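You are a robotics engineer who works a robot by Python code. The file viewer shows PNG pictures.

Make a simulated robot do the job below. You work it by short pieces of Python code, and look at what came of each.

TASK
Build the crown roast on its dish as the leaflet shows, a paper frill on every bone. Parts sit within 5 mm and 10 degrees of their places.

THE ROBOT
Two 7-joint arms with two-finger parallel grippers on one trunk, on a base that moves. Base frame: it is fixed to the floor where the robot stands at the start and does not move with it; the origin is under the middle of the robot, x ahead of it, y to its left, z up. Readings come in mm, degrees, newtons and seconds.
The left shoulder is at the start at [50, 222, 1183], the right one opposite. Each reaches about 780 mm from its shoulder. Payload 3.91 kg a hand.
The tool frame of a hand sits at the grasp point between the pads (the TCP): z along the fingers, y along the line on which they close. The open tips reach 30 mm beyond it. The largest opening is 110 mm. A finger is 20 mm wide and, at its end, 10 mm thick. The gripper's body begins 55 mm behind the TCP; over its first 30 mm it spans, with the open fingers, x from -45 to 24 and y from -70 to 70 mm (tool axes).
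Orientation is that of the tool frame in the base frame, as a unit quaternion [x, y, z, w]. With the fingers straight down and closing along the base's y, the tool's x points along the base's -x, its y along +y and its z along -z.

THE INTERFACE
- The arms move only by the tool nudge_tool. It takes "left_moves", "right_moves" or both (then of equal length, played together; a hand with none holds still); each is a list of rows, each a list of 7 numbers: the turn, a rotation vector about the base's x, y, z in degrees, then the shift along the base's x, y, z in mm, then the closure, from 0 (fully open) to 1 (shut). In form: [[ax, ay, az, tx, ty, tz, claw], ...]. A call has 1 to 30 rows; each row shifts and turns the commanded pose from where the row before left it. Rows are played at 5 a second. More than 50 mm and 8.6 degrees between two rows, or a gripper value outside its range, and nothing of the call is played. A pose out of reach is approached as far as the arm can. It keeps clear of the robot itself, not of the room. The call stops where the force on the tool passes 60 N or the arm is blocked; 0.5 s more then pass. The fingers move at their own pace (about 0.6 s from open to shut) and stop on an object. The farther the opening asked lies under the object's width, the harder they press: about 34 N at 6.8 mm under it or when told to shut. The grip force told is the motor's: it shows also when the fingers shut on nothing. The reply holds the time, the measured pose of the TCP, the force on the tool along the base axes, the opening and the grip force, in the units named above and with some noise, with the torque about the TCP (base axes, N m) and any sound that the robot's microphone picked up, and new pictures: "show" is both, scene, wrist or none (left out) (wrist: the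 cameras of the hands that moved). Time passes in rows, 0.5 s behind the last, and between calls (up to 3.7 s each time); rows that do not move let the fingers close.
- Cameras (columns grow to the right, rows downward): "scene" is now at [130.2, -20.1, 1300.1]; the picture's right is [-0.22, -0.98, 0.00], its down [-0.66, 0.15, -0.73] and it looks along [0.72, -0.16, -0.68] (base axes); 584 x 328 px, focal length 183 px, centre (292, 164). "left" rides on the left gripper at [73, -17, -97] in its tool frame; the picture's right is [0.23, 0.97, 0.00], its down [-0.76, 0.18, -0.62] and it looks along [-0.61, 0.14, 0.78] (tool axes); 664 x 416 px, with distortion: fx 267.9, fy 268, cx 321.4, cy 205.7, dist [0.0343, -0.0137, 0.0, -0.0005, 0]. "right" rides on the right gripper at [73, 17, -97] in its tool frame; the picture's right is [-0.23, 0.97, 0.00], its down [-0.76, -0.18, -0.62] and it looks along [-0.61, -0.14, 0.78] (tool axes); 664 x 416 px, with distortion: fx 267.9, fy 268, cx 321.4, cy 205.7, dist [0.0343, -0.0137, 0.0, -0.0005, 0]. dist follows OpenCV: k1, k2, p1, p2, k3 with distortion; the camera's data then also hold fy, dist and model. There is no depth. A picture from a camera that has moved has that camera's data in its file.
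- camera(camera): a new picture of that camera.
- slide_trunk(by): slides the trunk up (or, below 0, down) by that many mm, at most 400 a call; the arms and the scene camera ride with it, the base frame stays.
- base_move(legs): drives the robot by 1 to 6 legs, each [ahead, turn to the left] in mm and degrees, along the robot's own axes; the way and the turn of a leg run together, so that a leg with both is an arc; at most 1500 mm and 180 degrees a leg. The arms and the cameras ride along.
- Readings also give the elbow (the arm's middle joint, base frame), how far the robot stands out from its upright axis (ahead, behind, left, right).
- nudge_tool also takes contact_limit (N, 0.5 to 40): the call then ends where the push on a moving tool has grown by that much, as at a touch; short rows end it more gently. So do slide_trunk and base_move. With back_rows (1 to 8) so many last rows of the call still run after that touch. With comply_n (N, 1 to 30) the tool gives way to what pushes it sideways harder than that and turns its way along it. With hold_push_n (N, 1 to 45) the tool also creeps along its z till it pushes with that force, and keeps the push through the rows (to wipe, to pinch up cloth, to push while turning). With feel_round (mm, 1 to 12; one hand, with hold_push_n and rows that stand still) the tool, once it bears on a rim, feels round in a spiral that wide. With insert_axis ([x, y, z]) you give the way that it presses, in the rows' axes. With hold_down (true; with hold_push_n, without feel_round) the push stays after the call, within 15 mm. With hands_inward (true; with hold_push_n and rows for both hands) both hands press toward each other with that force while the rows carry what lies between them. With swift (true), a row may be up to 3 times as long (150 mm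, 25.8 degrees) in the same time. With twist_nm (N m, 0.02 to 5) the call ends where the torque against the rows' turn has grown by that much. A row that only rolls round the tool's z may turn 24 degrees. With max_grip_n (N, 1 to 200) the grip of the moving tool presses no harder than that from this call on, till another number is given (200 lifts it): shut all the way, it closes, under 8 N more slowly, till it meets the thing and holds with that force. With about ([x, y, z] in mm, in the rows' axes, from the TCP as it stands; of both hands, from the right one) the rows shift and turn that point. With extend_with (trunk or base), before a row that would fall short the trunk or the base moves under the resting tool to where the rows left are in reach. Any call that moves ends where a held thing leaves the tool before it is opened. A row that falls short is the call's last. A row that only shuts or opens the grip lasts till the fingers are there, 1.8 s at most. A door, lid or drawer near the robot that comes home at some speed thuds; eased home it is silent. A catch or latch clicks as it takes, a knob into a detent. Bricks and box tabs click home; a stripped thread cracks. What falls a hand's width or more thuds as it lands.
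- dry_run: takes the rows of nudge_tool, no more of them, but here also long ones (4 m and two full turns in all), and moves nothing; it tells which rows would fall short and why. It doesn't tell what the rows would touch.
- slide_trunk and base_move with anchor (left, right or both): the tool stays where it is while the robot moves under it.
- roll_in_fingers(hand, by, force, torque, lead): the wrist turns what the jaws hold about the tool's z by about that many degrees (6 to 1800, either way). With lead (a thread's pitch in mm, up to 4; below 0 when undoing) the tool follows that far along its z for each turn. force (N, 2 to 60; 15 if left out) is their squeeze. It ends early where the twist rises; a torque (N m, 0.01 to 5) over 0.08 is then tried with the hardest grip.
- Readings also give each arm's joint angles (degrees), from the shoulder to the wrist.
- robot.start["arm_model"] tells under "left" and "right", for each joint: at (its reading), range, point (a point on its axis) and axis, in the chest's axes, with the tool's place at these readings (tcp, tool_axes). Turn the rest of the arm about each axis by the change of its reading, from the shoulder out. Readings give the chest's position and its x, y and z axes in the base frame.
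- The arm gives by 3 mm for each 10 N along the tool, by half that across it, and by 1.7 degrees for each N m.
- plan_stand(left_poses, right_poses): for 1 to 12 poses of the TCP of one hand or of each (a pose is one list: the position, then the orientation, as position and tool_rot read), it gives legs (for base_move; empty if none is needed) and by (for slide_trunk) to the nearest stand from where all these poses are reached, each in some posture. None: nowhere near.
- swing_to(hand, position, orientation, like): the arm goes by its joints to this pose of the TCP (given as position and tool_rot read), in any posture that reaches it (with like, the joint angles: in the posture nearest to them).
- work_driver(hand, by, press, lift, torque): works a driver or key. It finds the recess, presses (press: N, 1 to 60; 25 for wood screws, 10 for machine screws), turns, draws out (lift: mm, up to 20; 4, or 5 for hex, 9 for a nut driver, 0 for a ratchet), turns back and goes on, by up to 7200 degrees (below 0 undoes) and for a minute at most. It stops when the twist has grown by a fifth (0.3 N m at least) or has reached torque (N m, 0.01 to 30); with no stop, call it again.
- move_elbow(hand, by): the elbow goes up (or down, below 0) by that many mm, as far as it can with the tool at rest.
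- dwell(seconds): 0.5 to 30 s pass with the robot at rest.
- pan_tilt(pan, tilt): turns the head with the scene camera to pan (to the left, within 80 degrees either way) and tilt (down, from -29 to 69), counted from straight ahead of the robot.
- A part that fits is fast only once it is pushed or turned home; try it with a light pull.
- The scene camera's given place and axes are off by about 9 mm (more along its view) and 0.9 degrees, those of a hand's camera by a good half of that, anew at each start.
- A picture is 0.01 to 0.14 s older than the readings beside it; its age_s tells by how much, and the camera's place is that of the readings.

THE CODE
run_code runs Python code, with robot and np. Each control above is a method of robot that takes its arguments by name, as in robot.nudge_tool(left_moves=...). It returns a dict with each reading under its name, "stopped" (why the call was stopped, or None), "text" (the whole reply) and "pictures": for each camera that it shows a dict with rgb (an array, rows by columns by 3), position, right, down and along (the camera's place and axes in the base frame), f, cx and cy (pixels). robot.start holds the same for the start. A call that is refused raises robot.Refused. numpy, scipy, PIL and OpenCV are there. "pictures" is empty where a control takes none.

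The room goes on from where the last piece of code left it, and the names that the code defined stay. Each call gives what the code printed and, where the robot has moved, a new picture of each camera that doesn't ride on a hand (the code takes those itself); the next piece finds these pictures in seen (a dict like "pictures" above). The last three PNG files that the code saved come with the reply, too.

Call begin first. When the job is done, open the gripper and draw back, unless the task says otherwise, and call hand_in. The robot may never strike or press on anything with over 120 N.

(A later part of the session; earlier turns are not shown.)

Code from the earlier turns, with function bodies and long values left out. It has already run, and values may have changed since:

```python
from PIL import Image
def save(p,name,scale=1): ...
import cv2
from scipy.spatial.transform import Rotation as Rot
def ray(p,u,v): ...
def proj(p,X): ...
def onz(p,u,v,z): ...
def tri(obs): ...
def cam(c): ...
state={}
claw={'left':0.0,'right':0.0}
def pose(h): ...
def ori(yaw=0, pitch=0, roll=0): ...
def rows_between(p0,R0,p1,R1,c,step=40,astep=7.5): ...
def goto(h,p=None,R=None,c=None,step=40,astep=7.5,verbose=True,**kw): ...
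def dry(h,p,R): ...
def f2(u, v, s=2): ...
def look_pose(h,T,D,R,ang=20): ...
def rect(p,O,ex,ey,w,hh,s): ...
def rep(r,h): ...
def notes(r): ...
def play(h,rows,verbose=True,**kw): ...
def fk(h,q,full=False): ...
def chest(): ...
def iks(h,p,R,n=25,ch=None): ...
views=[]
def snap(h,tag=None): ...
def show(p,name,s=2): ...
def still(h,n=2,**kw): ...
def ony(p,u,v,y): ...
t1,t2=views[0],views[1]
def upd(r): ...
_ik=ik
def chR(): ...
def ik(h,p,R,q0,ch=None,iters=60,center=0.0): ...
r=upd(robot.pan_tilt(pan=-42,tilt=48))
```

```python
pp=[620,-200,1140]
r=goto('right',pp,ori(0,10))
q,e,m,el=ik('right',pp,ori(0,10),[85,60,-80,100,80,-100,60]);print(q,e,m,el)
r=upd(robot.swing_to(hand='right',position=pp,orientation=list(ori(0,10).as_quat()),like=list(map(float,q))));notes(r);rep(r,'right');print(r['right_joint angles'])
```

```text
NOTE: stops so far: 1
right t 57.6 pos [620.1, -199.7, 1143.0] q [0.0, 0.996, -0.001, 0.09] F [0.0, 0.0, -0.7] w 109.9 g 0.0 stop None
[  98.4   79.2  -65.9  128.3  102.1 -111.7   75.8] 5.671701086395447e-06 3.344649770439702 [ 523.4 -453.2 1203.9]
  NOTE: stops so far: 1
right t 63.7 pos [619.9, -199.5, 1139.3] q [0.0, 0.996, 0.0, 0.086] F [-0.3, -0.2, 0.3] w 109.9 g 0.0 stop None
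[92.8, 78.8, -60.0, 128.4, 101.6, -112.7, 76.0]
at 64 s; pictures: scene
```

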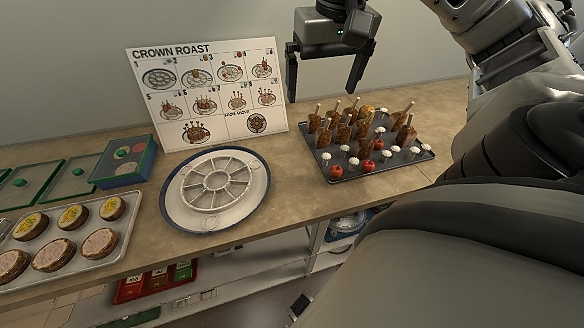

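```python
cmd={}
def notes(r):
    keys=('time_s','left_','right_','trunk travel','robot x','stands out','chest','head pan','left joints allow','right joints allow','stops so far')
    out=[l for l in r['text'].split('\n') if not l.startswith(keys)]
    for l in out: print('  NOTE:',l)
    return out
def sync(h):
    r=upd(robot.nudge_tool(**{h+'_moves':[[0,0,0,0,0,0,claw[h]]]*3}));cmd[h]=pose(h);return r
def play(h,rows,verbose=True,**kw):
    r=None
    for i in range(0,len(rows),30):
        ch=rows[i:i+30]
        r=upd(robot.nudge_tool(**{h+'_moves':ch},**kw))
        nt=notes(r)
        bad=r['stopped'] or any('out of reach' in l for l in nt)
        r['bad']=bool(bad)
        if bad:
            cmd[h]=pose(h);break
        p,R=cmd[h]
        for w in ch: p=p+np.array(w[3:6]);R=Rot.from_rotvec(w[:3],degrees=True)*R
        cmd[h]=(p,R)
    if verbose or r['bad']: rep(r,h)
    return r
def goto(h,p=None,R=None,c=None,step=40,astep=7.5,verbose=True,settle=0,**kw):
    p0,R0=cmd[h]
    if p is None:p=p0
    if R is None:R=R0
    if c is not None: claw[h]=c
    return play(h,rows_between(p0,R0,p,R,claw[h],step,astep)+[[0,0,0,0,0,0,float(claw[h])]]*settle,verbose,**kw)
def perr(h):
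    p,R=pose(h);return p-cmd[h][0],(R*cmd[h][1].inv()).as_rotvec(degrees=True)
sync('left');sync('right')
DC=np.array([671,63,880.])
dv=[]
for i,(yaw,pitch,D) in enumerate([(0,0,300),(-50,-5,290),(50,0,290),(110,-5,290),(170,-10,290),(80,-15,280)]):
    R=ori(yaw,pitch);p=look_pose('right',DC,D,R,24)
    print(p,ik('right',p,R,state['right_joint angles'])[:3])
    r=goto('right',p,R,settle=3);print(perr('right'))
    if r['bad']:break
    dv.append(snap('right','dish'))
def mosaic(ps,name,nc=2,s=1):
    ims=[p['rgb'][::-1,::-1] if isinstance(p,dict) else p for p in ps]
    while len(ims)%nc: ims.append(np.zeros_like(ims[0]))
    im=Image.fromarray(np.vstack([np.hstack(ims[i:i+nc]) for i in range(0,len(ims),nc)]))
    if s!=1: im=im.resize((int(im.width*s),int(im.height*s)),Image.LANCZOS)
    im.save(name)
mosaic(dv,'A.png')
```

```text
[ 622.6   75.9 1055.7] (array([  86.8,   25.5,  -74.5,   96.2,   88.6, -104.3,   95.8]), np.float64(9.074732018414783e-06), np.float64(10.65795603908576))
right t 67.4 pos [623.6, 76.2, 1057.0] q [0.002, 1.0, 0.0, 0.001] F [0.4, -0.4, 0.2] w 109.9 g 0.0 stop None
(array([1. , 0.3, 1.3]), array([ 0. , -0.1, -0.2]))
[ 661.    93.4 1049.8] (array([ 92.1,  25.5, -82.7,  85.7,  94.8, -94.7, 136.4]), np.float64(2.1106842825972056e-06), np.float64(20.29974606538812))
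right t 69.4 pos [661.0, 92.0, 1050.9] q [0.425, 0.904, 0.019, -0.039] F [0.2, 0.4, 0.1] w 109.9 g 0.0 stop None
(array([-0. , -1.4,  1.1]), array([ 0. , -0.1, -0.4]))
[ 633.4   36.6 1046.6] (array([ 91.2,  34.3, -81.4, 101.8,  92.9, -98.9,  43.5]), np.float64(2.850467823952488e-07), np.float64(16.103662315399205))
right t 72.9 pos [633.4, 36.9, 1050.1] q [-0.422, 0.907, 0.0, -0.001] F [0.0, 0.2, -0.4] w 109.9 g 0.0 stop None
(array([0. , 0.3, 3.5]), array([-0. ,  0.1, -0.1]))
[ 670.    31.1 1049.8] (array([  91.2,   32.2,  -82.6,   93.4,   89.5, -102.5,  -23.3]), np.float64(3.788729801911273e-06), np.float64(12.476589477806058))
right t 75.4 pos [670.7, 30.9, 1052.9] q [0.818, -0.573, 0.036, 0.023] F [-0.2, 0.6, -0.8] w 109.9 g 0.1 stop None
(array([ 0.7, -0.2,  3.1]), array([ 0.2, -0.2, -0. ]))
[ 683.5   48.8 1051.8] (array([ 92.1,  31. , -83.9,  94.9,  82.4, -98.6, -81.6]), np.float64(1.5314797699064153e-06), np.float64(16.420524853103387))
right t 77.9 pos [683.3, 49.9, 1054.2] q [0.992, -0.089, 0.088, 0.005] F [-0.4, 0.6, -0.3] w 109.9 g 0.0 stop None
(array([-0.2,  1.1,  2.4]), array([ 0.3, -0.2, -0.2]))
[ 660.6   66.7 1042.6] (array([  88.8,   18.8,  -82.7,   78.8,   89. , -111.5,    5.8]), np.float64(8.620113145249705e-05), np.float64(3.541900880363187))
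right t 81.2 pos [659.0, 66.5, 1044.3] q [-0.637, 0.76, -0.085, -0.098] F [0.1, 0.8, 0.8] w 109.9 g 0.0 stop None
(array([-1.6, -0.2,  1.7]), array([ 0.1, -0.3, -0. ]))
at 81 s; pictures: scene, A.png
```

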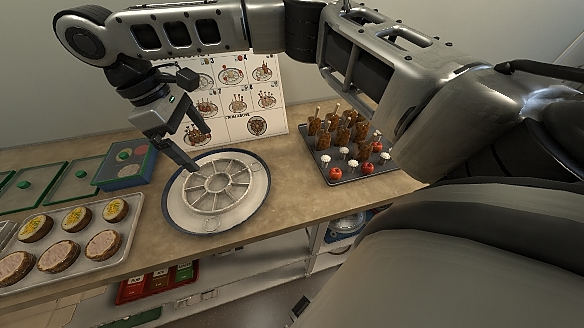

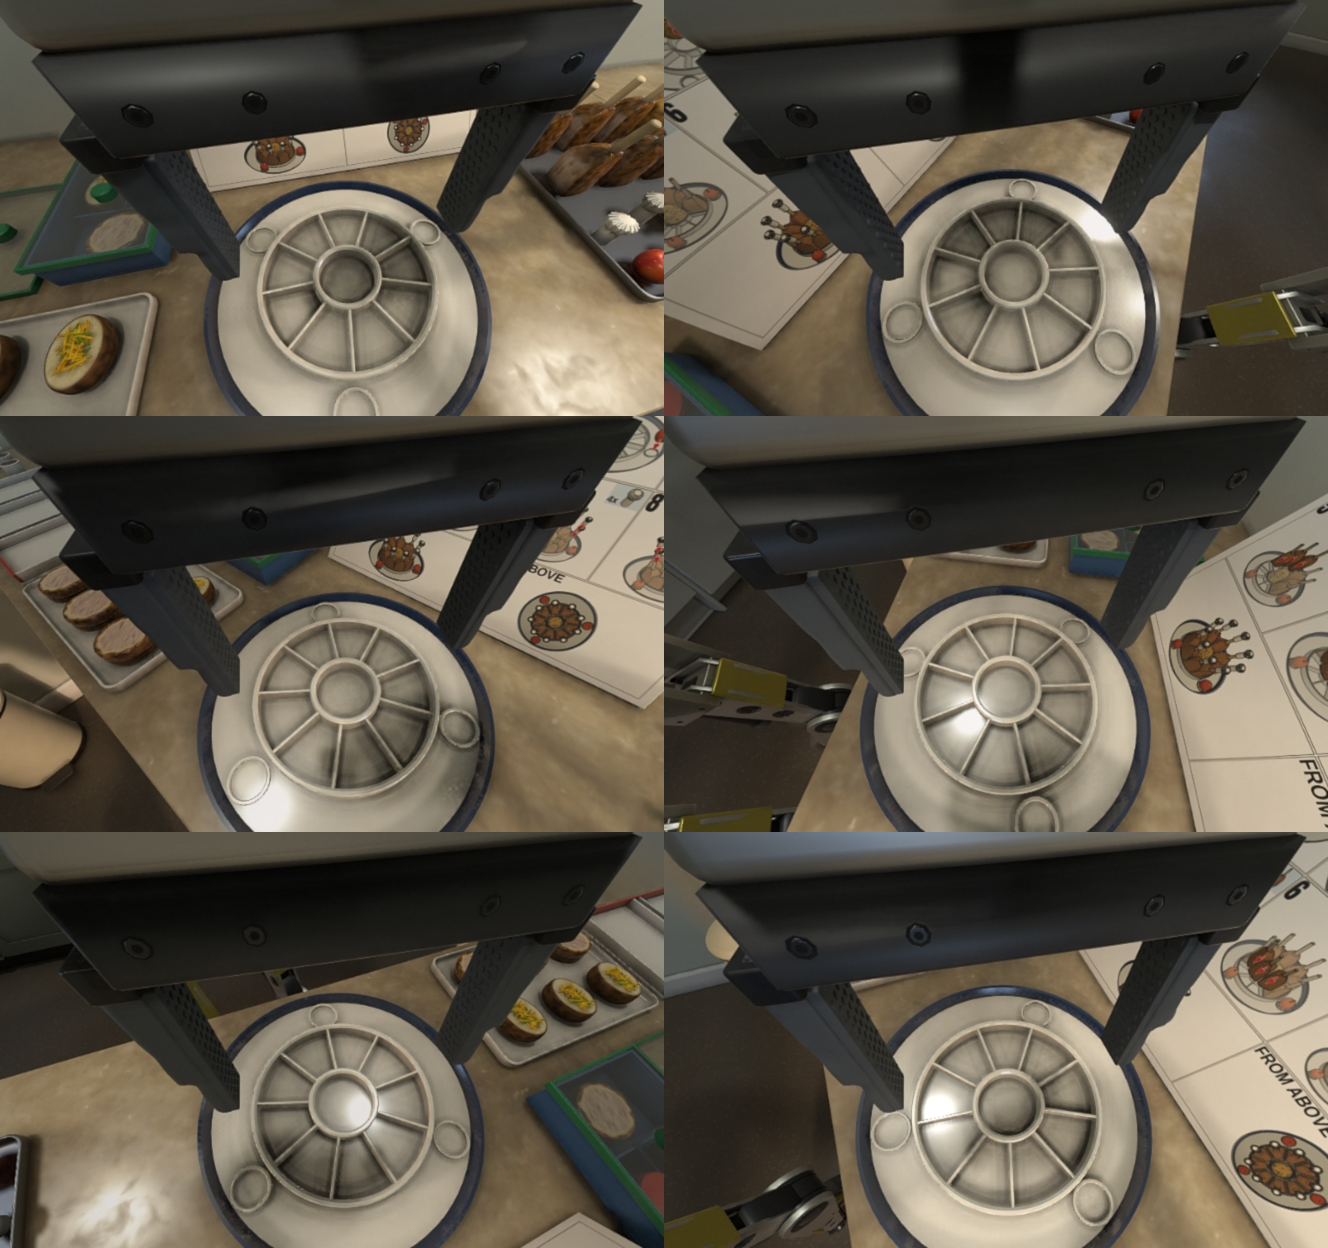

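```python
tv=[]
r=goto('right',[660,-100,1090],ori(40,-5))
for i,(T,yaw,pitch,D) in enumerate([([700,-330,900],20,-8,320),([760,-360,900],80,-5,310),([740,-470,900],120,-10,310),([760,-480,900],30,0,320),([680,-490,900],-10,-8,320),([720,-480,900],-70,-8,320),([720,-330,900],-70,-5,310),([770,-350,900],-15,0,300)]):
    R=ori(yaw,pitch);p=look_pose('right',T,D,R,24)
    print(p,ik('right',p,R,state['right_joint angles'])[:3])
    r=goto('right',p,R,settle=3)
    if r['bad']:still('right',3)
    tv.append(snap('right','tray'))
mosaic(tv[:4],'A.png');mosaic(tv[4:],'B.png')
```

```text
right t 82.9 pos [662.2, -101.9, 1093.3] q [-0.341, 0.939, -0.014, -0.04] F [0.9, -0.5, 0.3] w 109.9 g 0.2 stop None
[ 667.7 -326.  1099.9] (array([ 107.5,   90.7,  -88.7,  106.2,   98.5, -115. ,   23.1]), np.float64(4.2135184207735445), np.float64(0.0))
  NOTE: right hand out of reach, approached as far as the arm can: row 6 (row 6: joint 6 at its end (1 is at the shoulder); short by 16.0 mm and 1.0 degrees)
right t 85.1 pos [665.9, -312.7, 1100.8] q [-0.188, 0.98, -0.012, -0.066] F [0.5, -0.1, 0.3] w 109.9 g 0.1 stop None
[ 740.1 -393.2 1088.7] (array([ 103.4,   88.6,  -86.7,   88.8,   85.7, -109.6,  -55.4]), np.float64(6.4573849983233525e-06), np.float64(5.38487269423878))
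right t 88.1 pos [741.6, -392.0, 1087.6] q [-0.643, 0.764, -0.025, -0.034] F [-0.8, 0.0, 0.0] w 109.9 g 0.1 stop None
[ 737.8 -493.9 1091.1] (array([ 101.1,   96.6,  -82.1,   82.7,   76.4, -105.1, -111.8]), np.float64(3.2372627254884815e-06), np.float64(9.864579485531678))
right t 90.0 pos [738.9, -493.8, 1088.7] q [0.863, -0.497, 0.075, 0.044] F [0.7, -0.5, -0.7] w 109.9 g 0.0 stop None
[ 703.6 -495.4 1093.9] (array([ 101.8,   99.7,  -79.7,   81.5,   84.5, -111.3,  -23.8]), np.float64(0.00017302799811360305), np.float64(3.6734684297466345))
right t 93.3 pos [704.4, -495.8, 1091.5] q [-0.259, 0.966, 0.003, 0.002] F [-0.7, -0.4, 0.2] w 109.9 g 0.1 stop None
[ 654.  -470.4 1099.9] (array([  81.3,  105.2,  -63.8,   90.1,   95.7, -115. ,   22.7]), np.float64(2.2233440732090273), np.float64(0.0))
right t 95.3 pos [655.1, -471.0, 1098.4] q [0.087, 0.994, 0.007, -0.068] F [0.1, 0.0, 0.8] w 109.9 g 0.0 stop None
[ 724.  -447.7 1099.9] (array([  86.7,   93.9,  -66.7,   77.3,   94.1, -110.9,   81.2]), np.float64(1.2791064060413703e-06), np.float64(4.113938894189559))
right t 97.6 pos [726.3, -448.3, 1097.7] q [0.572, 0.818, 0.038, -0.058] F [-0.5, 0.1, -0.6] w 109.9 g 0.1 stop None
[ 720.6 -291.3 1088.7] (array([  77.5,   84.4,  -59.2,   98.7,   96.5, -106.6,  111.4]), np.float64(2.1099700933829656e-06), np.float64(8.40433704673471))
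right t 99.1 pos [719.4, -291.2, 1090.1] q [0.574, 0.817, 0.026, -0.036] F [-0.6, 0.0, 0.0] w 109.9 g 0.2 stop None
[ 726.6 -325.1 1075.7] (array([  74. ,   87.2,  -58.5,   98.2,   91.5, -105.5,   51.6]), np.float64(3.16979514268644e-06), np.float64(9.468321698299334))
right t 101.4 pos [726.8, -325.2, 1075.1] q [0.129, 0.992, 0.0, 0.001] F [0.5, 0.6, 0.8] w 109.9 g 0.1 stop None
at 101 s; pictures: scene, A.png, B.png
```

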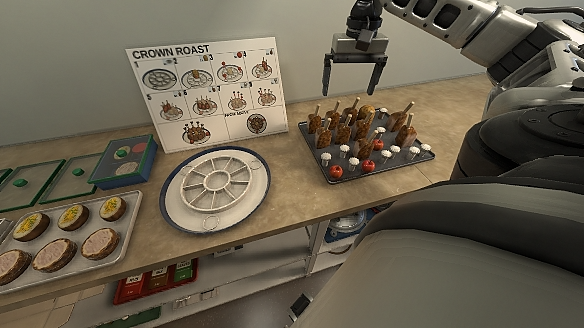

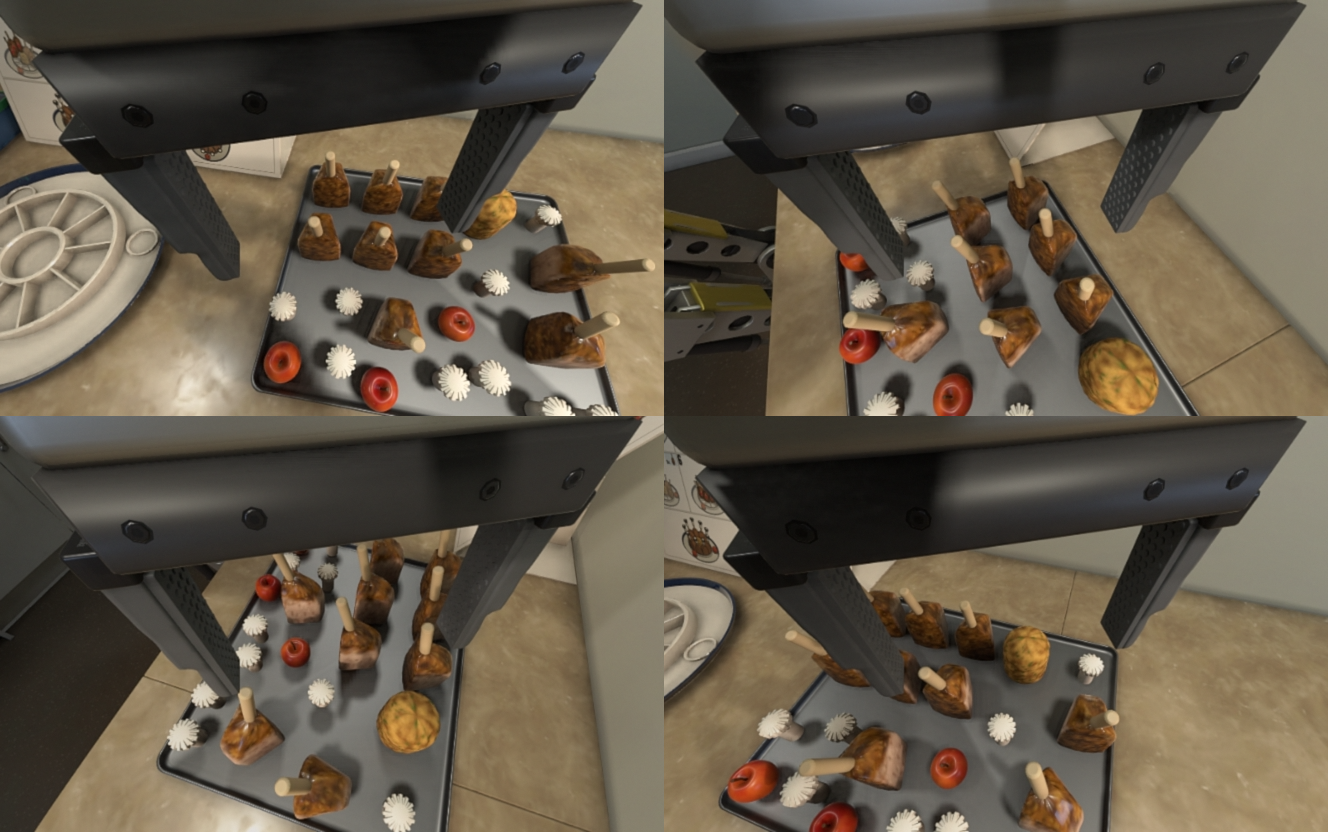

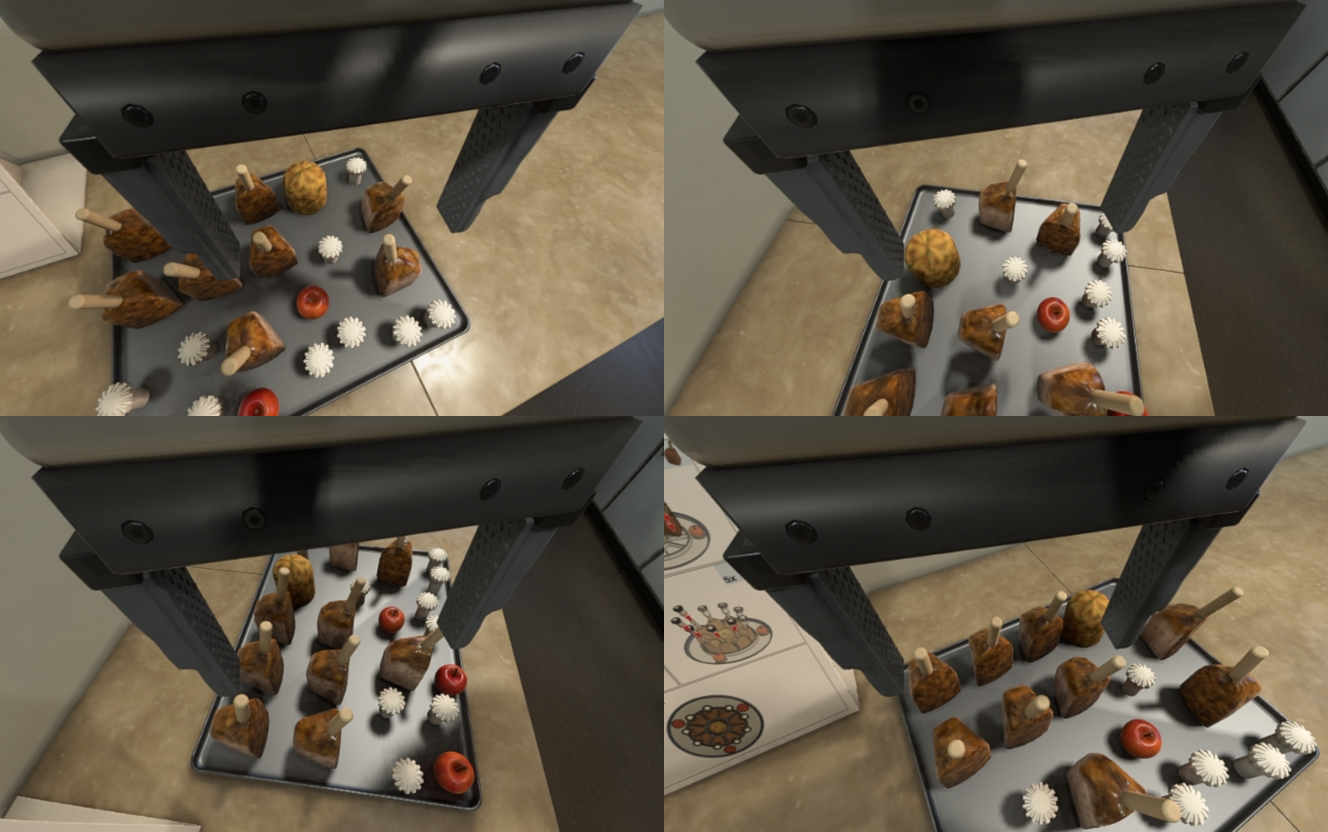

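```python
from scipy.optimize import least_squares
from scipy import ndimage as ndi
def camR(p): return np.stack([p['right'],p['down'],p['along']],1)
MOUNT={}
for h in['right','left']:
    vs=[v for v in views if v['h']==h]
    Rm=Rot.from_matrix([Rot.from_quat(v['quat']).as_matrix().T@camR(v) for v in vs]).mean()
    t=np.array([Rot.from_quat(v['quat']).inv().apply(v['position']-v['tcp']) for v in vs])
    MOUNT[h]=(np.median(t,0),Rm);print(h,np.round(np.median(t,0),2),t.std(0),np.round(Rm.as_matrix().T,3).tolist())
DELTA={'right':np.zeros(6),'left':np.zeros(6)}
def cal(p,d=None):
    d=DELTA[p['h']] if d is None else d
    Rc=camR(p);q=dict(p)
    q['position']=p['position']+Rc@d[:3]
    Rn=Rc@Rot.from_rotvec(d[3:6],degrees=True).as_matrix()
    q['right'],q['down'],q['along']=Rn.T
    return q
FR={'f1':[654,-258,903],'f2':[671,-326,903],'f3':[614,-326,903],'f4':[614,-435,903],'f5':[624,-474,903],'f6':[602,-528,903],'f7':[602,-571,903],'f8':[719,-489,903],'f9':list(onz(t2,*f2(790,382),903))}
FR={k:np.array(v,float) for k,v in FR.items()};print(FR['f9'])
def white_blobs(p):
    im=p['rgb'].astype(float);mx=im.max(2);mn=im.min(2)
    m=(mn>165)&((mx-mn)<55)
    m=cv2.morphologyEx(m.astype(np.uint8),cv2.MORPH_CLOSE,np.ones((3,3)))
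    m=ndi.binary_fill_holes(m);lab,n=ndi.label(m);out=[]
    for i in range(1,n+1):
        ys,xs=np.nonzero(lab==i)
        if 100<len(ys)<3000:
            hull=cv2.convexHull(np.stack([xs,ys],1).astype(np.float32));M_=cv2.moments(hull)
            if M_['m00']>0 and xs.min()>0 and ys.min()>0 and xs.max()<663 and ys.max()<415: out.append((M_['m10']/M_['m00'],M_['m01']/M_['m00'],M_['m00']))
    return np.array(out)
obs=[]
for j,p in enumerate(tv):
    B=white_blobs(p)
    for k,X in FR.items():
        uv=proj(p,X)[0];d=np.linalg.norm(B[:,:2]-uv,axis=1);i=d.argmin()
        if d[i]<10:
            o=X-p['position'];z=o@p['along'];rad=np.sqrt(B[i,2]/np.pi)*z/268
            obs.append((j,k,B[i,0],B[i,1],rad));print(j,k,B[i,:2]-uv,round(rad,1),end=' | ')
    print()
```

```text
right [ 73.4  17.1 -97.4] [0.8 0.7 1.1] [[-0.228, 0.974, -0.0], [-0.762, -0.178, -0.623], [-0.607, -0.142, 0.782]]
left [ 73.4 -17.  -95.2] [0. 0. 0.] [[0.227, 0.974, -0.001], [-0.762, 0.177, -0.623], [-0.607, 0.142, 0.782]]
[ 823.1 -572.5  903. ]
0 f1 [-1.6  1. ] 11.4 | 0 f2 [1.4 1.4] 10.7 | 0 f3 [-0.   0.7] 15.1 | 0 f4 [-0.3 -0.7] 15.3 | 0 f5 [0.2 0.3] 15.7 | 0 f8 [-2.2  0.1] 12.6 | 0 f9 [-1.9 -0.4] 10.6 | 
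Traceback (most recent call last):
  File "code20", line 36, in <module>
    uv=proj(p,X)[0];d=np.linalg.norm(B[:,:2]-uv,axis=1);i=d.argmin()
                                     ~^^^^^^
IndexError: too many indices for array: array is 1-dimensional, but 2 were indexed
at 101 s; pictures: none, as the robot has not moved
```

```python
EX=np.array([0,-1.,0]);EY=np.array([1.,0,0])
def top(p,O,w,hh,s): return rect(p,O,EX,EY,w,hh,s)   # picture up = +x, right = -y
def top2xy(O,w,hh,s,u,v): return np.array(O,float)+(u/s-w/2)*EX-(v/s-hh/2)*EY
rows=[]
for p in tv:
    rows.append(np.hstack([top(p,X,48,48,3) for k,X in FR.items()]))
Image.fromarray(np.vstack(rows)).save('A.png')
BT={'b1':[803,-283,985],'b2':[802,-354,985],'b3':[800.5,-424,985],'b4':[719,-283,985],'b5':list(onz(t1,*f2(680,457),985)),'b6':[720,-422,985],'b7':[630,-379,985],'b8':list(onz(t1,*f2(1065,375),985)),'b9':[674,-529,985]}
BT={k:np.array(v,float) for k,v in BT.items()};print(BT)
rows=[]
for p in tv:
    rows.append(np.hstack([top(p,X,24,24,6) for k,X in BT.items()]))
Image.fromarray(np.vstack(rows)).save('B.png')
```

```text
{'b1': array([ 803., -283.,  985.]), 'b2': array([ 802., -354.,  985.]), 'b3': array([ 800.5, -424. ,  985. ]), 'b4': array([ 719., -283.,  985.]), 'b5': array([ 720.2, -349.2,  985. ]), 'b6': array([ 720., -422.,  985.]), 'b7': array([ 630., -379.,  985.]), 'b8': array([ 725.5, -578.2,  985. ]), 'b9': array([ 674., -529.,  985.])}
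at 101 s; pictures: A.png, B.png
```

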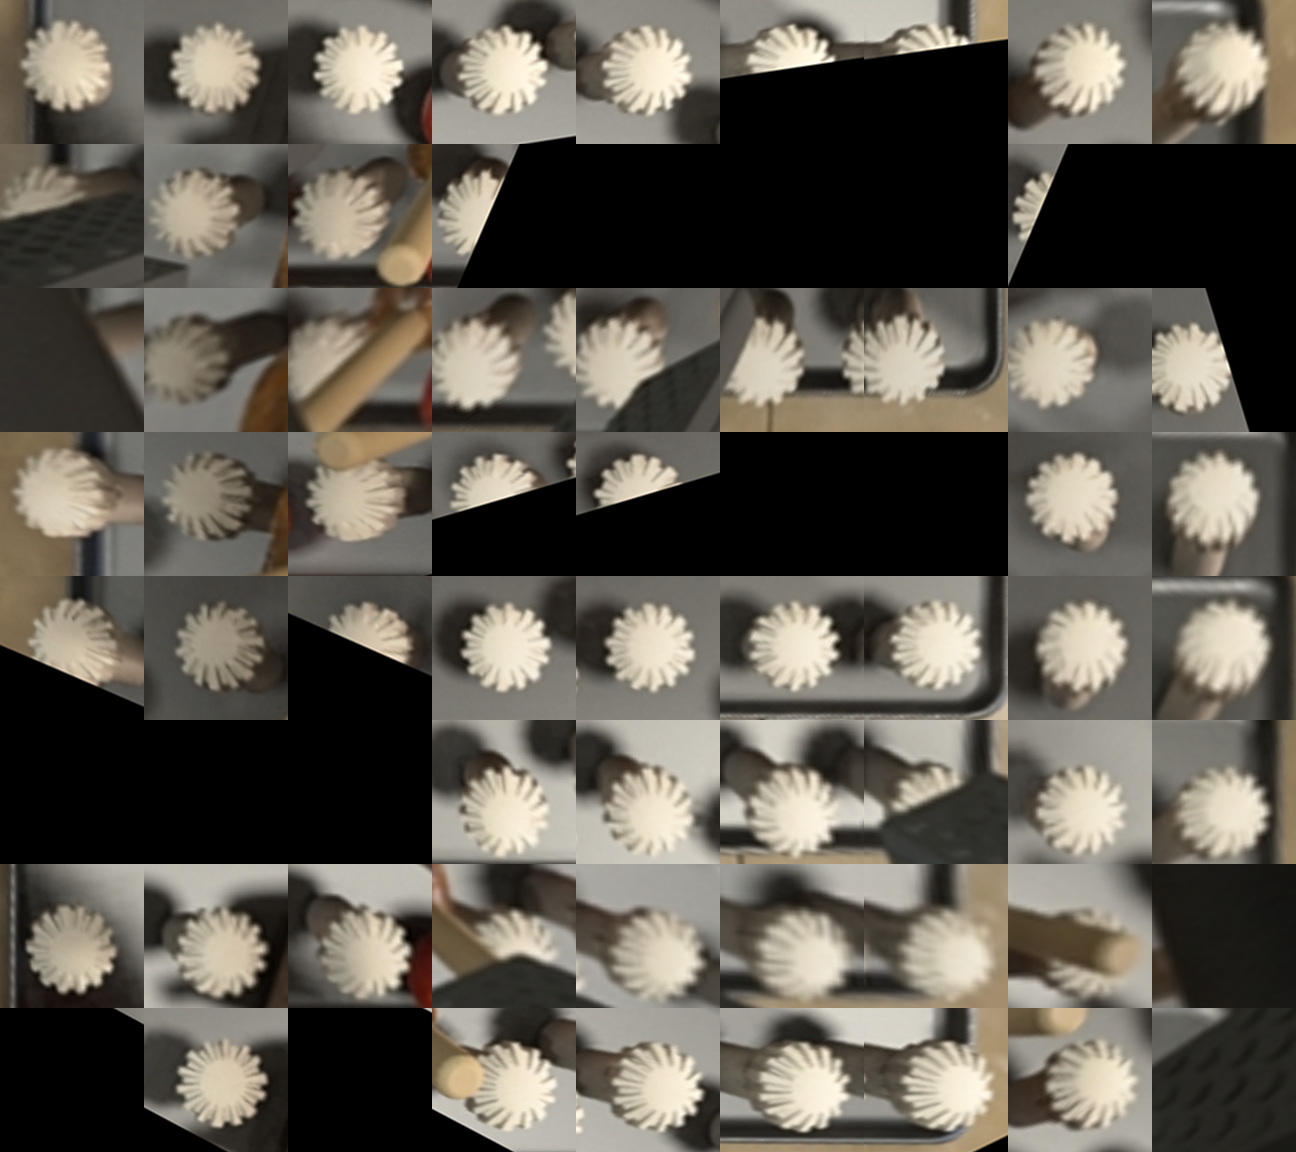

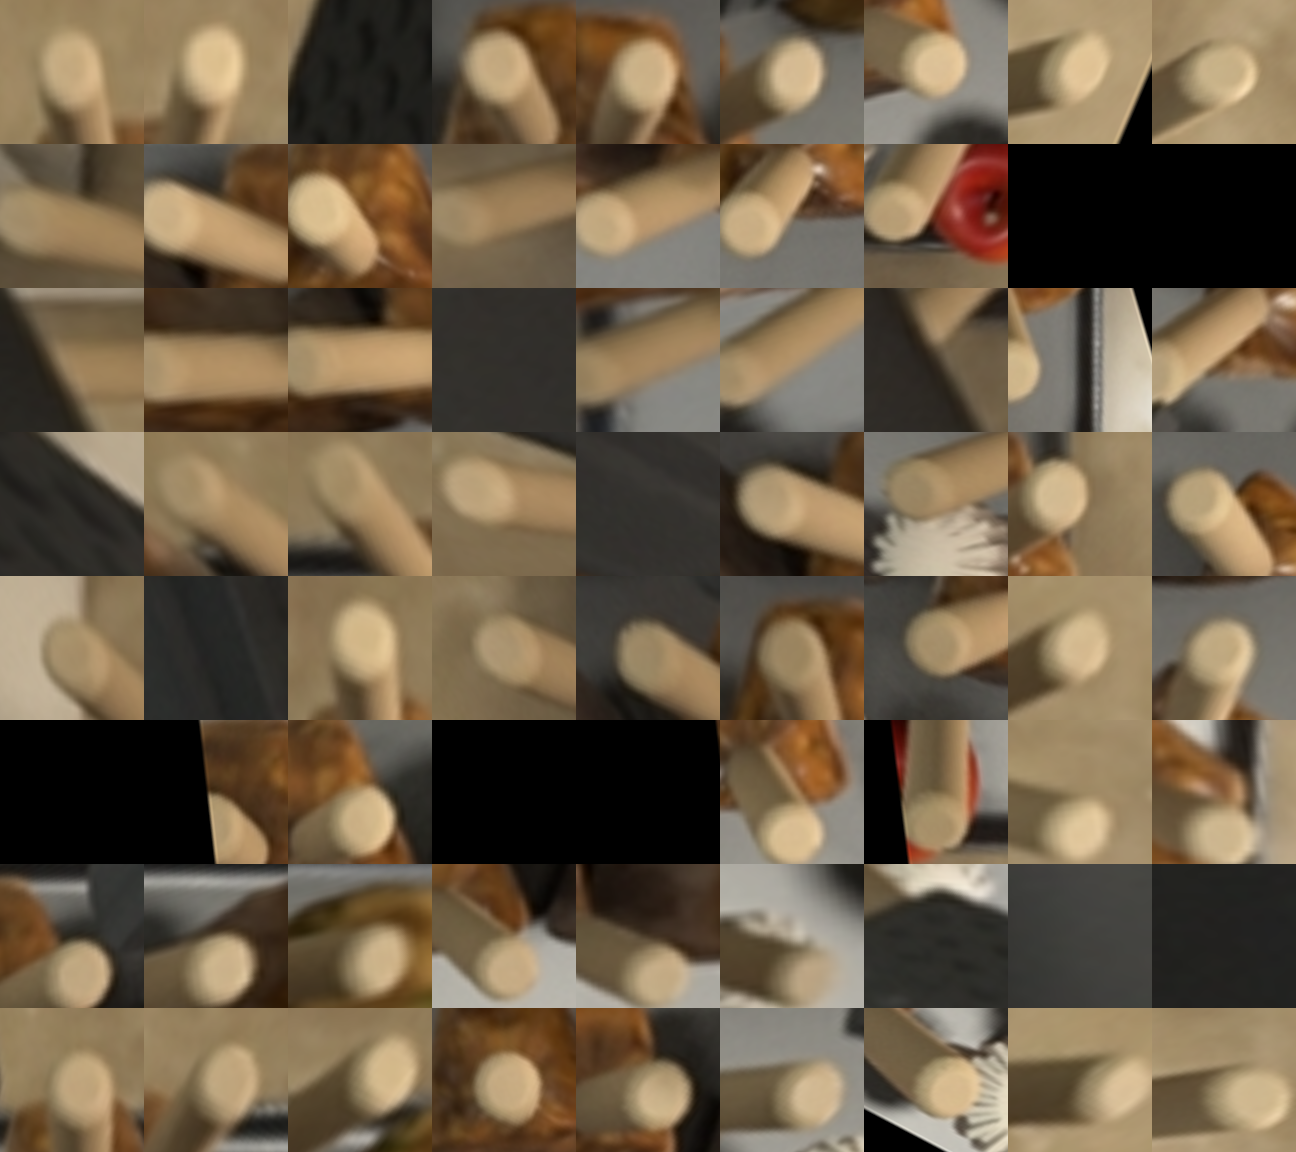

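```python
bobs={0:dict(b1=(71,67),b2=(215,64),b4=(497,64),b5=(647,73),b6=(795,72),b7=(936,64),b8=(1078,65),b9=(1222,73)),
1:dict(b2=(171,214),b3=(319,207),b4=(459,218),b5=(604,224),b6=(749,226),b7=(893,212)),
3:dict(b2=(192,487),b3=(339,476),b4=(479,490),b6=(771,500),b7=(915,491),b8=(1056,495),b9=(1199,501)),
4:dict(b1=(74,654),b3=(362,637),b4=(506,650),b5=(646,656),b6=(790,653),b7=(936,643),b8=(1078,646),b9=(1222,654)),
5:dict(b3=(362,819),b6=(791,834),b7=(936,821),b8=(1078,830),b9=(1222,836)),
6:dict(b1=(79,973),b2=(221,968),b3=(375,961),b4=(506,969),b5=(655,975),b6=(803,975)),
7:dict(b1=(81,1088),b2=(227,1081),b3=(383,1071),b4=(508,1086),b5=(660,1095),b6=(809,1094),b7=(947,1086),b8=(1110,1088),b9=(1250,1098))}
fobs={0:dict(f1=(66,66),f2=(216,68),f3=(359,69),f4=(503,69),f5=(647,70),f8=(1080,68),f9=(1222,69)),
1:dict(f2=(193,213),f3=(340,213)),2:dict(f4=(475,361),f7=(900,360),f8=(1051,363),f9=(1186,368)),
3:dict(f1=(60,492),f2=(206,496),f3=(350,496),f8=(1071,497),f9=(1213,497)),
4:dict(f2=(219,646),f4=(506,647),f5=(649,647),f6=(793,646),f7=(937,645),f8=(1082,645),f9=(1226,645)),
5:dict(f4=(504,811),f5=(648,811),f6=(793,811),f8=(1080,811),f9=(1225,811)),
6:dict(f1=(71,949),f2=(222,951),f3=(366,952)),
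7:dict(f2=(222,1083),f4=(511,1086),f5=(655,1087),f6=(802,1086),f7=(946,1086),f8=(1091,1084))}
OBS=[]
for ob,D_,w,s in((bobs,BT,24,6),(fobs,FR,48,3)):
    for j,d in ob.items():
        for k,(u,v) in d.items():
            X=top2xy(D_[k],w,w,s,u%144,v%144);OBS.append((tv[j],k,proj(tv[j],X)[0]))
PT={**BT,**FR}
def ba(OBS,PT,h='right',sp=0.7,sr=0.1):
    keys=sorted({o[1] for o in OBS});vs=[]
    for o in OBS:
        if not any(o[0] is v for v in vs): vs.append(o[0])
    grp=[[o for o in OBS if o[0] is v] for v in vs]
    def res(x):
        d=x[:6];P_=dict(zip(keys,x[6:6+3*len(keys)].reshape(-1,3)));dv_=x[6+3*len(keys):].reshape(-1,6)
        r=[d[:3]/5,d[3:]/0.6,(dv_[:,:3]/sp).ravel(),(dv_[:,3:]/sr).ravel()]
        for v,g,e in zip(vs,grp,dv_):
            r.append(((proj(cal(v,d+e),[P_[o[1]] for o in g])-np.array([o[2] for o in g]))/0.4).ravel())
        return np.concatenate(r)
    x0=np.r_[np.zeros(6),np.ravel([PT[k] for k in keys]),np.zeros(6*len(vs))]
    s=least_squares(res,x0,loss='soft_l1')
    cov=np.linalg.inv(s.jac.T@s.jac)
    print('delta',np.round(s.x[:6],2).tolist(),'sd',np.round(np.sqrt(np.diag(cov))[:6],2).tolist(),'rms px',0.4*s.fun[6+6*len(vs):].std())
    print('view dev',np.round(s.x[6+3*len(keys):].reshape(-1,6).std(0),2).tolist())
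    return s.x[:6],dict(zip(keys,s.x[6:6+3*len(keys)].reshape(-1,3))),list(zip(vs,s.x[6+3*len(keys):].reshape(-1,6)))
d,P2,vd=ba(OBS,PT)
DELTA['right']=d
for k in P2: print(k,P2[k])
mosaic([top(cal(p),[671,63,880],300,300,2) for p in dv],'A.png',3)
```

```text
delta [1.55, -1.71, -1.18, 0.29, 0.33, -0.03] sd [0.68, 2.16, 3.23, 0.12, 0.15, 0.19] rms px 0.1885939606422541
view dev [0.41, 0.26, 0.54, 0.04, 0.07, 0.03]
b1 [ 797.6 -280.3  987.6]
b2 [ 797.6 -350.3  987.3]
b3 [ 797.2 -420.   988. ]
b4 [ 715.4 -279.9  987. ]
b5 [ 715.3 -345.8  987.7]
b6 [ 715.3 -417.9  987.7]
b7 [ 628.2 -375.7  987.5]
b8 [ 722.  -570.9  987.7]
b9 [ 670.2 -522.8  988. ]
f1 [ 652.2 -254.   905.1]
f2 [ 668.3 -323.2  906.4]
f3 [ 611.8 -323.3  906.1]
f4 [ 611.7 -431.   905.8]
f5 [ 621.5 -469.3  906. ]
f6 [ 600.5 -522.5  906.5]
f7 [ 600.9 -564.3  906.7]
f8 [ 715.8 -484.2  906.1]
f9 [ 817.7 -564.6  907.2]
at 101 s; pictures: A.png
```

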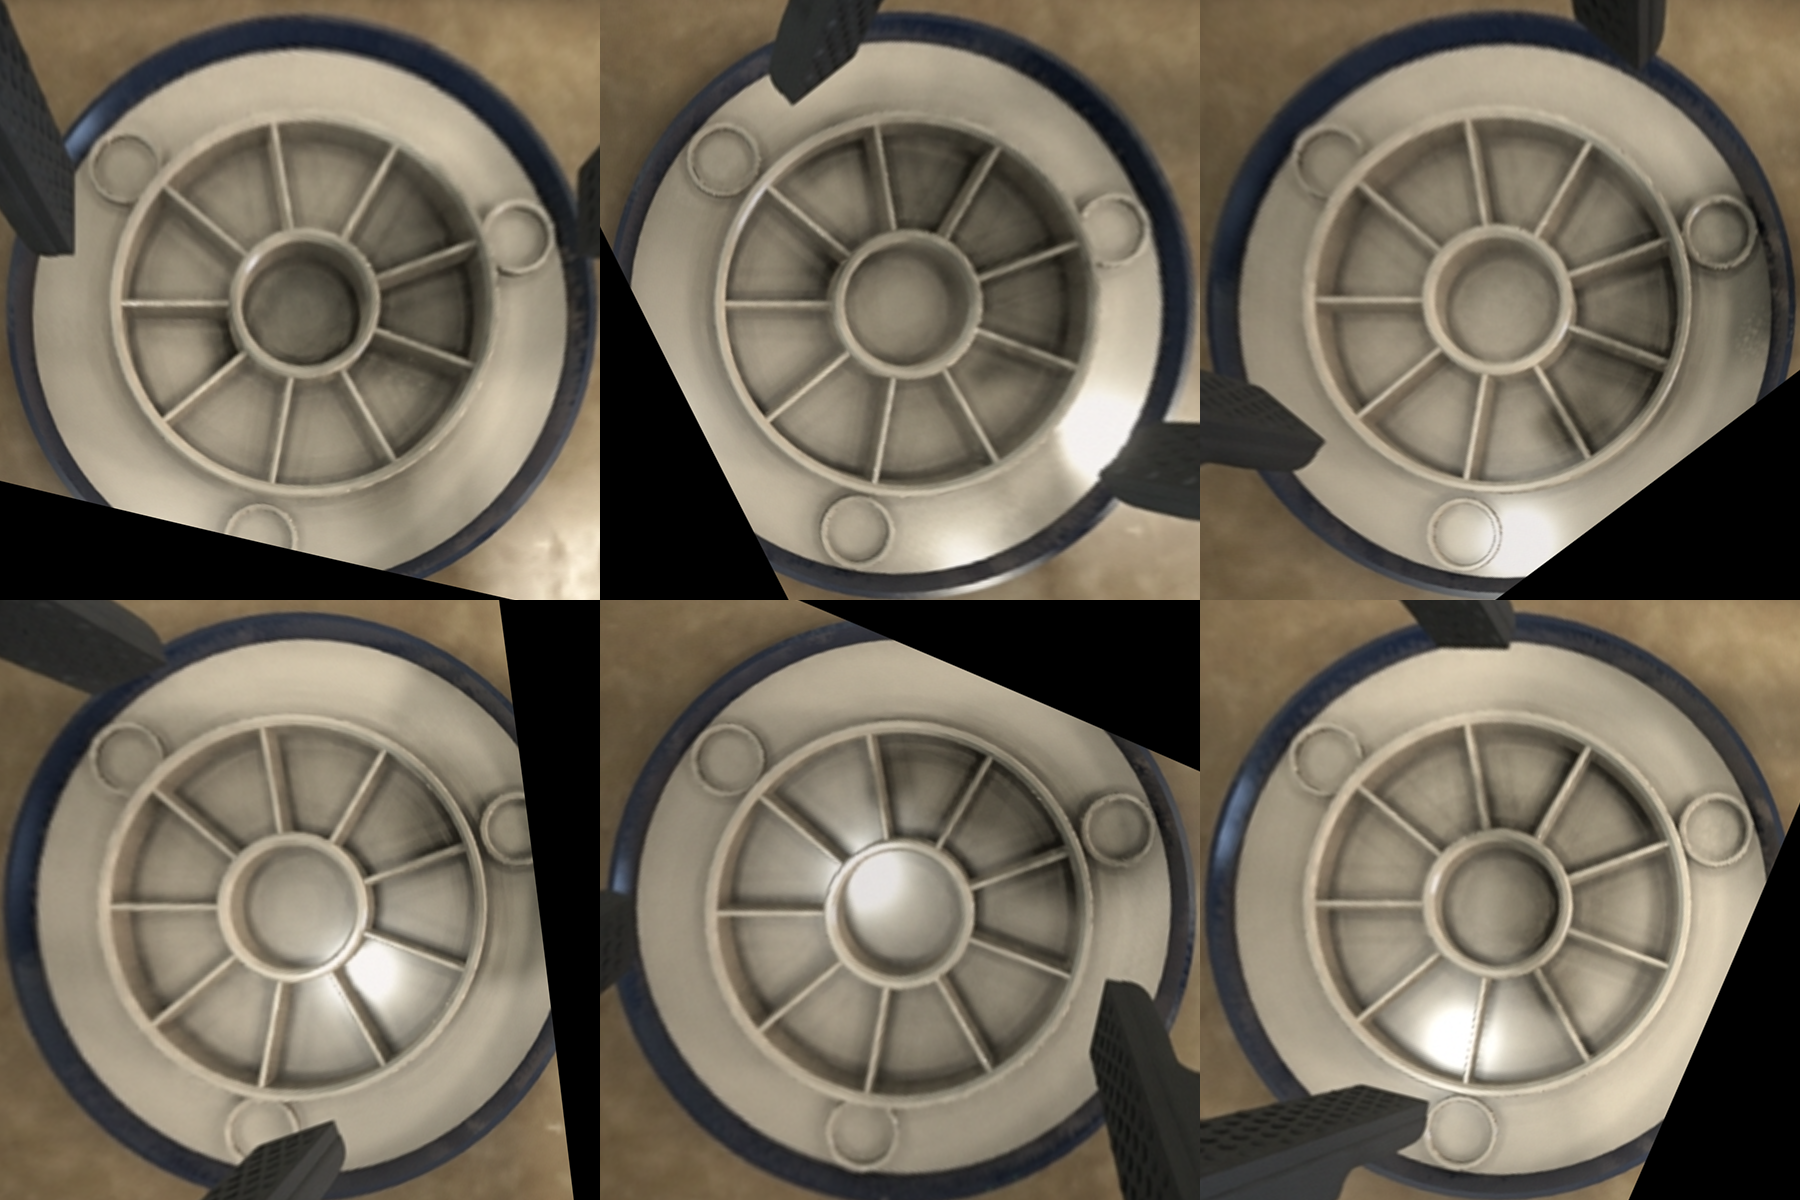

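```python
dd=[[(122,303),(167,189),(274,125),(396,148),(474,245),(471,367),(394,461),(273,481),(165,419),(126,168),(516,238),None],
[(725,303),(772,187),(877,125),(998,147),(1076,244),(1074,367),(995,462),(874,481),(767,421),(725,161),(1113,231),(857,530)],
[(1317,300),(1362,185),(1469,121),(1590,143),(1668,241),(1667,363),(1589,457),(1468,477),(1359,417),(1328,161),(1720,231),(1465,533)],
[(112,907),(157,792),(264,729),(386,752),(464,849),(462,969),(385,1064),(262,1085),(155,1025),(128,759),None,(262,1132)],
[(718,913),(763,799),(871,735),(991,758),(1069,854),(1068,975),(990,1069),(868,1090),(761,1031),(728,760),(1118,830),(864,1133)],
[(1317,904),(1363,789),(1469,726),(1589,748),(1667,846),(1666,966),(1588,1059),(1467,1080),(1359,1020),(1327,762),(1715,830),(1461,1132)]]
PT=dict(P2)
for p,l in zip(dv,dd):
    for i,uv in enumerate(l):
        if uv is None: continue
        X=top2xy([671,63,880],300,300,2,uv[0]%600,uv[1]%600);k='d%02d'%i;PT[k]=X
        OBS.append((p,k,proj(cal(p),X)[0]))
d,P2,vd=ba(OBS,PT)
DELTA['right']=d
for k in P2: print(k,P2[k])
Dp=np.array([P2['d%02d'%i] for i in range(9)]);DC=Dp.mean(0);print(DC,np.linalg.norm(Dp-DC,axis=1),np.degrees(np.arctan2(*(Dp-DC)[:,1::-1].T)))
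Rp=np.array([P2['d%02d'%i] for i in range(9,12)]);print(Rp.mean(0),np.linalg.norm((Rp-DC)[:,:2],axis=1),np.degrees(np.arctan2(*(Rp-DC)[:,1::-1].T)))
def toolpose(p):
    t,Rm=MOUNT[p['h']];R=Rot.from_matrix(camR(p))*Rm.inv();return p['position']-R.apply(t),R
MOUNT['right']=(np.array([73.4,17.1,-97.2]),MOUNT['right'][1]);MOUNT['left']=(np.array([73.4,-17.1,-97.2]),MOUNT['left'][1])
def overlay(p,segs,name,s=3,crop=None,pts=()):
    im=cv2.resize(p['rgb'],None,fx=s,fy=s,interpolation=cv2.INTER_CUBIC);q=cal(p) if 'h' in p else p
    for sg in segs:
        col=(0,255,0)
        if isinstance(sg,tuple): sg,col=sg
        uv=(proj(q,sg)+0.5)*s-0.5
        cv2.polylines(im,[np.round(uv*16).astype(np.int32)],False,col,1,cv2.LINE_AA,4)
    im=im[::-1,::-1]
    if crop: im=im[int(crop[1]*s):int(crop[3]*s),int(crop[0]*s):int(crop[2]*s)]
    im=np.ascontiguousarray(im)
    if name: Image.fromarray(im).save(name)
    return im
def fingersegs(p,w):
    P,R=toolpose(p);out=[]
    for sg in(1,-1):
        out.append(P+R.apply([[10,sg*w/2,-30],[10,sg*w/2,30],[-10,sg*w/2,30],[-10,sg*w/2,-30]]))
        out.append(P+R.apply([[10,sg*w/2,30],[10,sg*(w/2+10),30],[10,sg*(w/2+10),0]]))
    return out
overlay(tv[4],fingersegs(tv[4],110),'A.png',4,(120,80,560,320));
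```

```text
delta [1.73, -3.42, 1.25, 0.32, 0.32, -0.0] sd [0.62, 1.72, 2.71, 0.1, 0.14, 0.2] rms px 0.22497817594270844
view dev [0.44, 0.33, 0.47, 0.05, 0.05, 0.05]
b1 [ 797.7 -280.1  984.3]
b2 [ 797.8 -350.2  983.9]
b3 [ 797.3 -420.   984.7]
b4 [ 715.4 -279.6  983.8]
b5 [ 715.3 -345.6  984.4]
b6 [ 715.3 -417.8  984.4]
b7 [ 628.1 -375.5  984.3]
b8 [ 722.  -571.   984.3]
b9 [ 670.1 -522.8  984.7]
d00 [667.6 150.6 884.4]
d01 [723.3 128.3 884.9]
d02 [754.3  76.5 884.2]
d03 [743.1  17.7 884.6]
d04 [696.  -20.3 884.1]
d05 [637.  -19.7 883.4]
d06 [591.   18.4 883.2]
d07 [581.2  77.6 884. ]
d08 [610.6 129.8 884.9]
d09 [742.1 151.  872.4]
d10 [706.5 -46.9 872.1]
d11 [553.3  82.7 872.7]
f1 [ 652.2 -253.7  901.7]
f2 [ 668.2 -323.   903. ]
f3 [ 611.7 -323.1  902.8]
f4 [ 611.5 -430.9  902.4]
f5 [ 621.3 -469.2  902.6]
f6 [ 600.3 -522.5  903.1]
f7 [ 600.6 -564.4  903.2]
f8 [ 715.8 -484.2  902.6]
f9 [ 817.8 -564.8  903.6]
[667.1  62.1 884.2] [88.5 86.8 88.4 88.  87.3 87.2 87.8 87.3 88.2] [  89.7   49.7    9.4  -30.3  -70.7 -110.2 -150.1  169.8  129.9]
[667.3  62.3 872.4] [116.3 116.  115.6] [ 49.9 -70.1 169.7]
at 101 s; pictures: A.png
```

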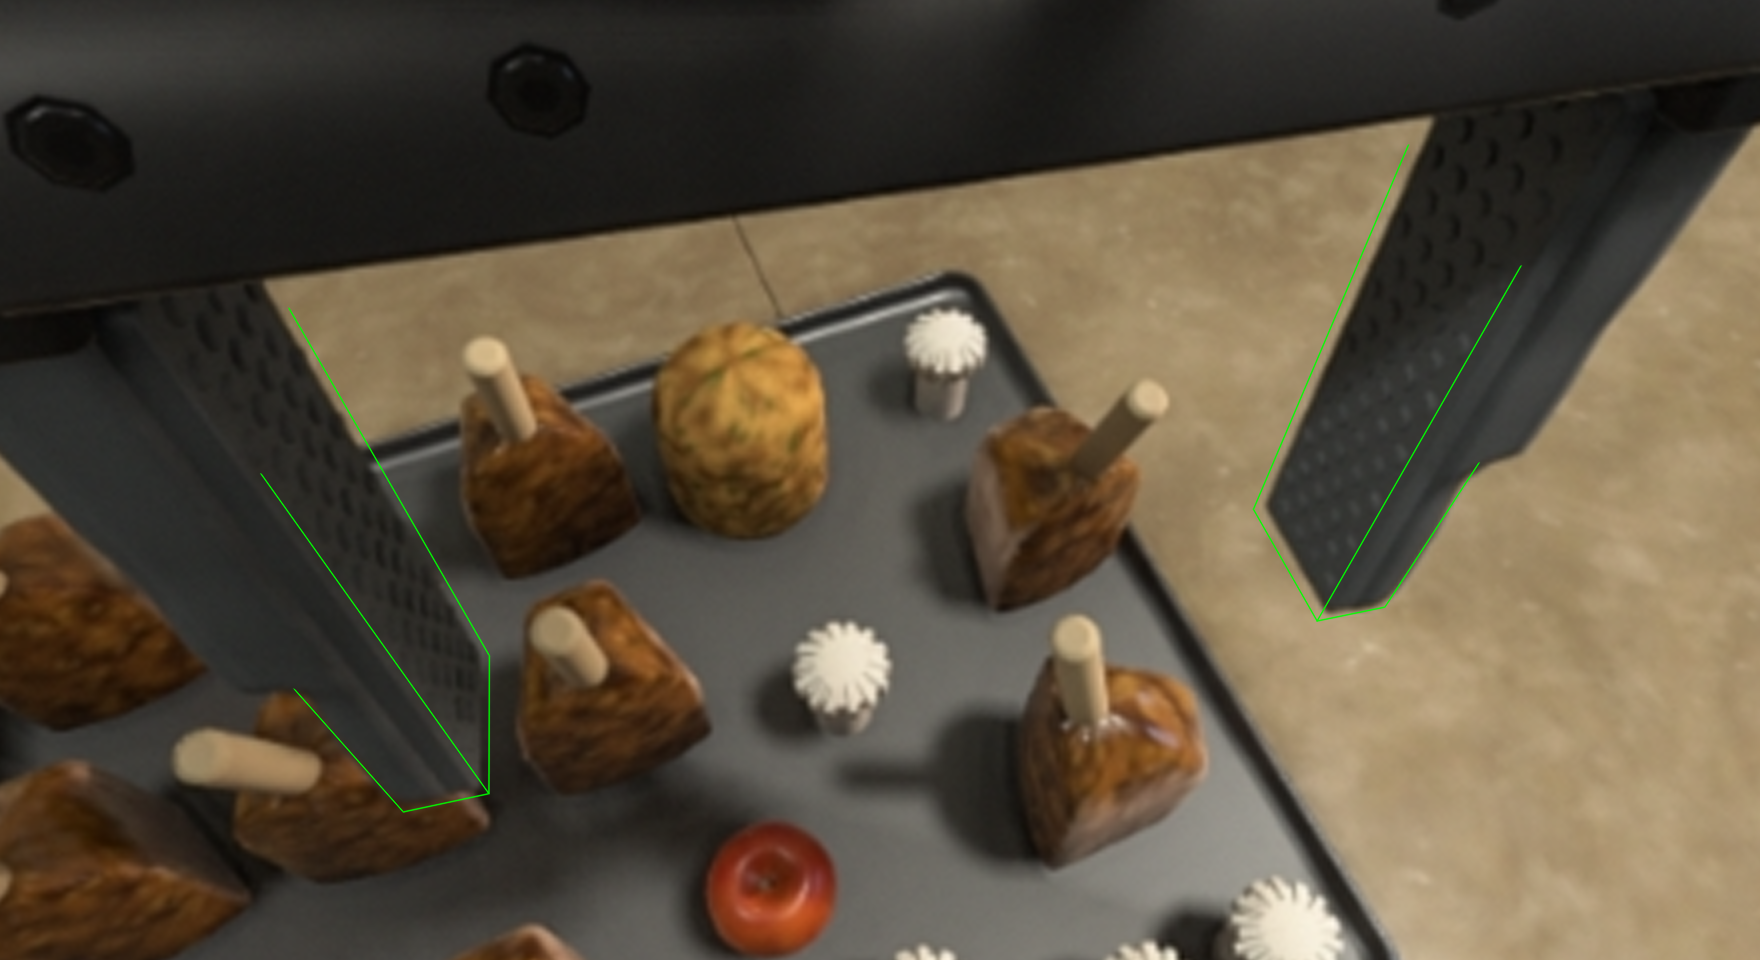

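```python
PT=dict(P2)
def vcam(p,T,half,npx):
    # virtual pinhole view toward T, upright
    q=cal(p) if 'h' in p else p;T=np.array(T,float);a=T-q['position'];D=np.linalg.norm(a);a/=D
    r_=np.cross(a,[0,0,1.]);r_/=np.linalg.norm(r_);dn=np.cross(a,r_)
    im=rect(q,T,r_,-dn,2*half,2*half,npx/(2*half))
    return dict(rgb=im,position=q['position'],right=r_,down=dn,along=a,f=npx/(2*half)*D,cx=npx/2,cy=npx/2)
def vm(vs,name,nc=3,segs=None):
    ims=[]
    for v in vs:
        im=v['rgb'].copy()
        for sg in (segs or []):
            col=(0,255,0)
            if isinstance(sg,tuple): sg,col=sg
            cv2.polylines(im,[np.round(proj(v,sg)*16).astype(np.int32)],False,col,1,cv2.LINE_AA,4)
        ims.append(im)
    mosaic(ims,name,nc)
v9=[vcam(tv[j],[685,-535,925],75,500) for j in(0,2,3,4,5,7)];vm(v9,'A.png')
v8=[vcam(tv[j],[745,-560,925],75,500) for j in(0,2,3,4,5,7)];vm(v8,'B.png')
```

```text
at 101 s; pictures: A.png, B.png
```

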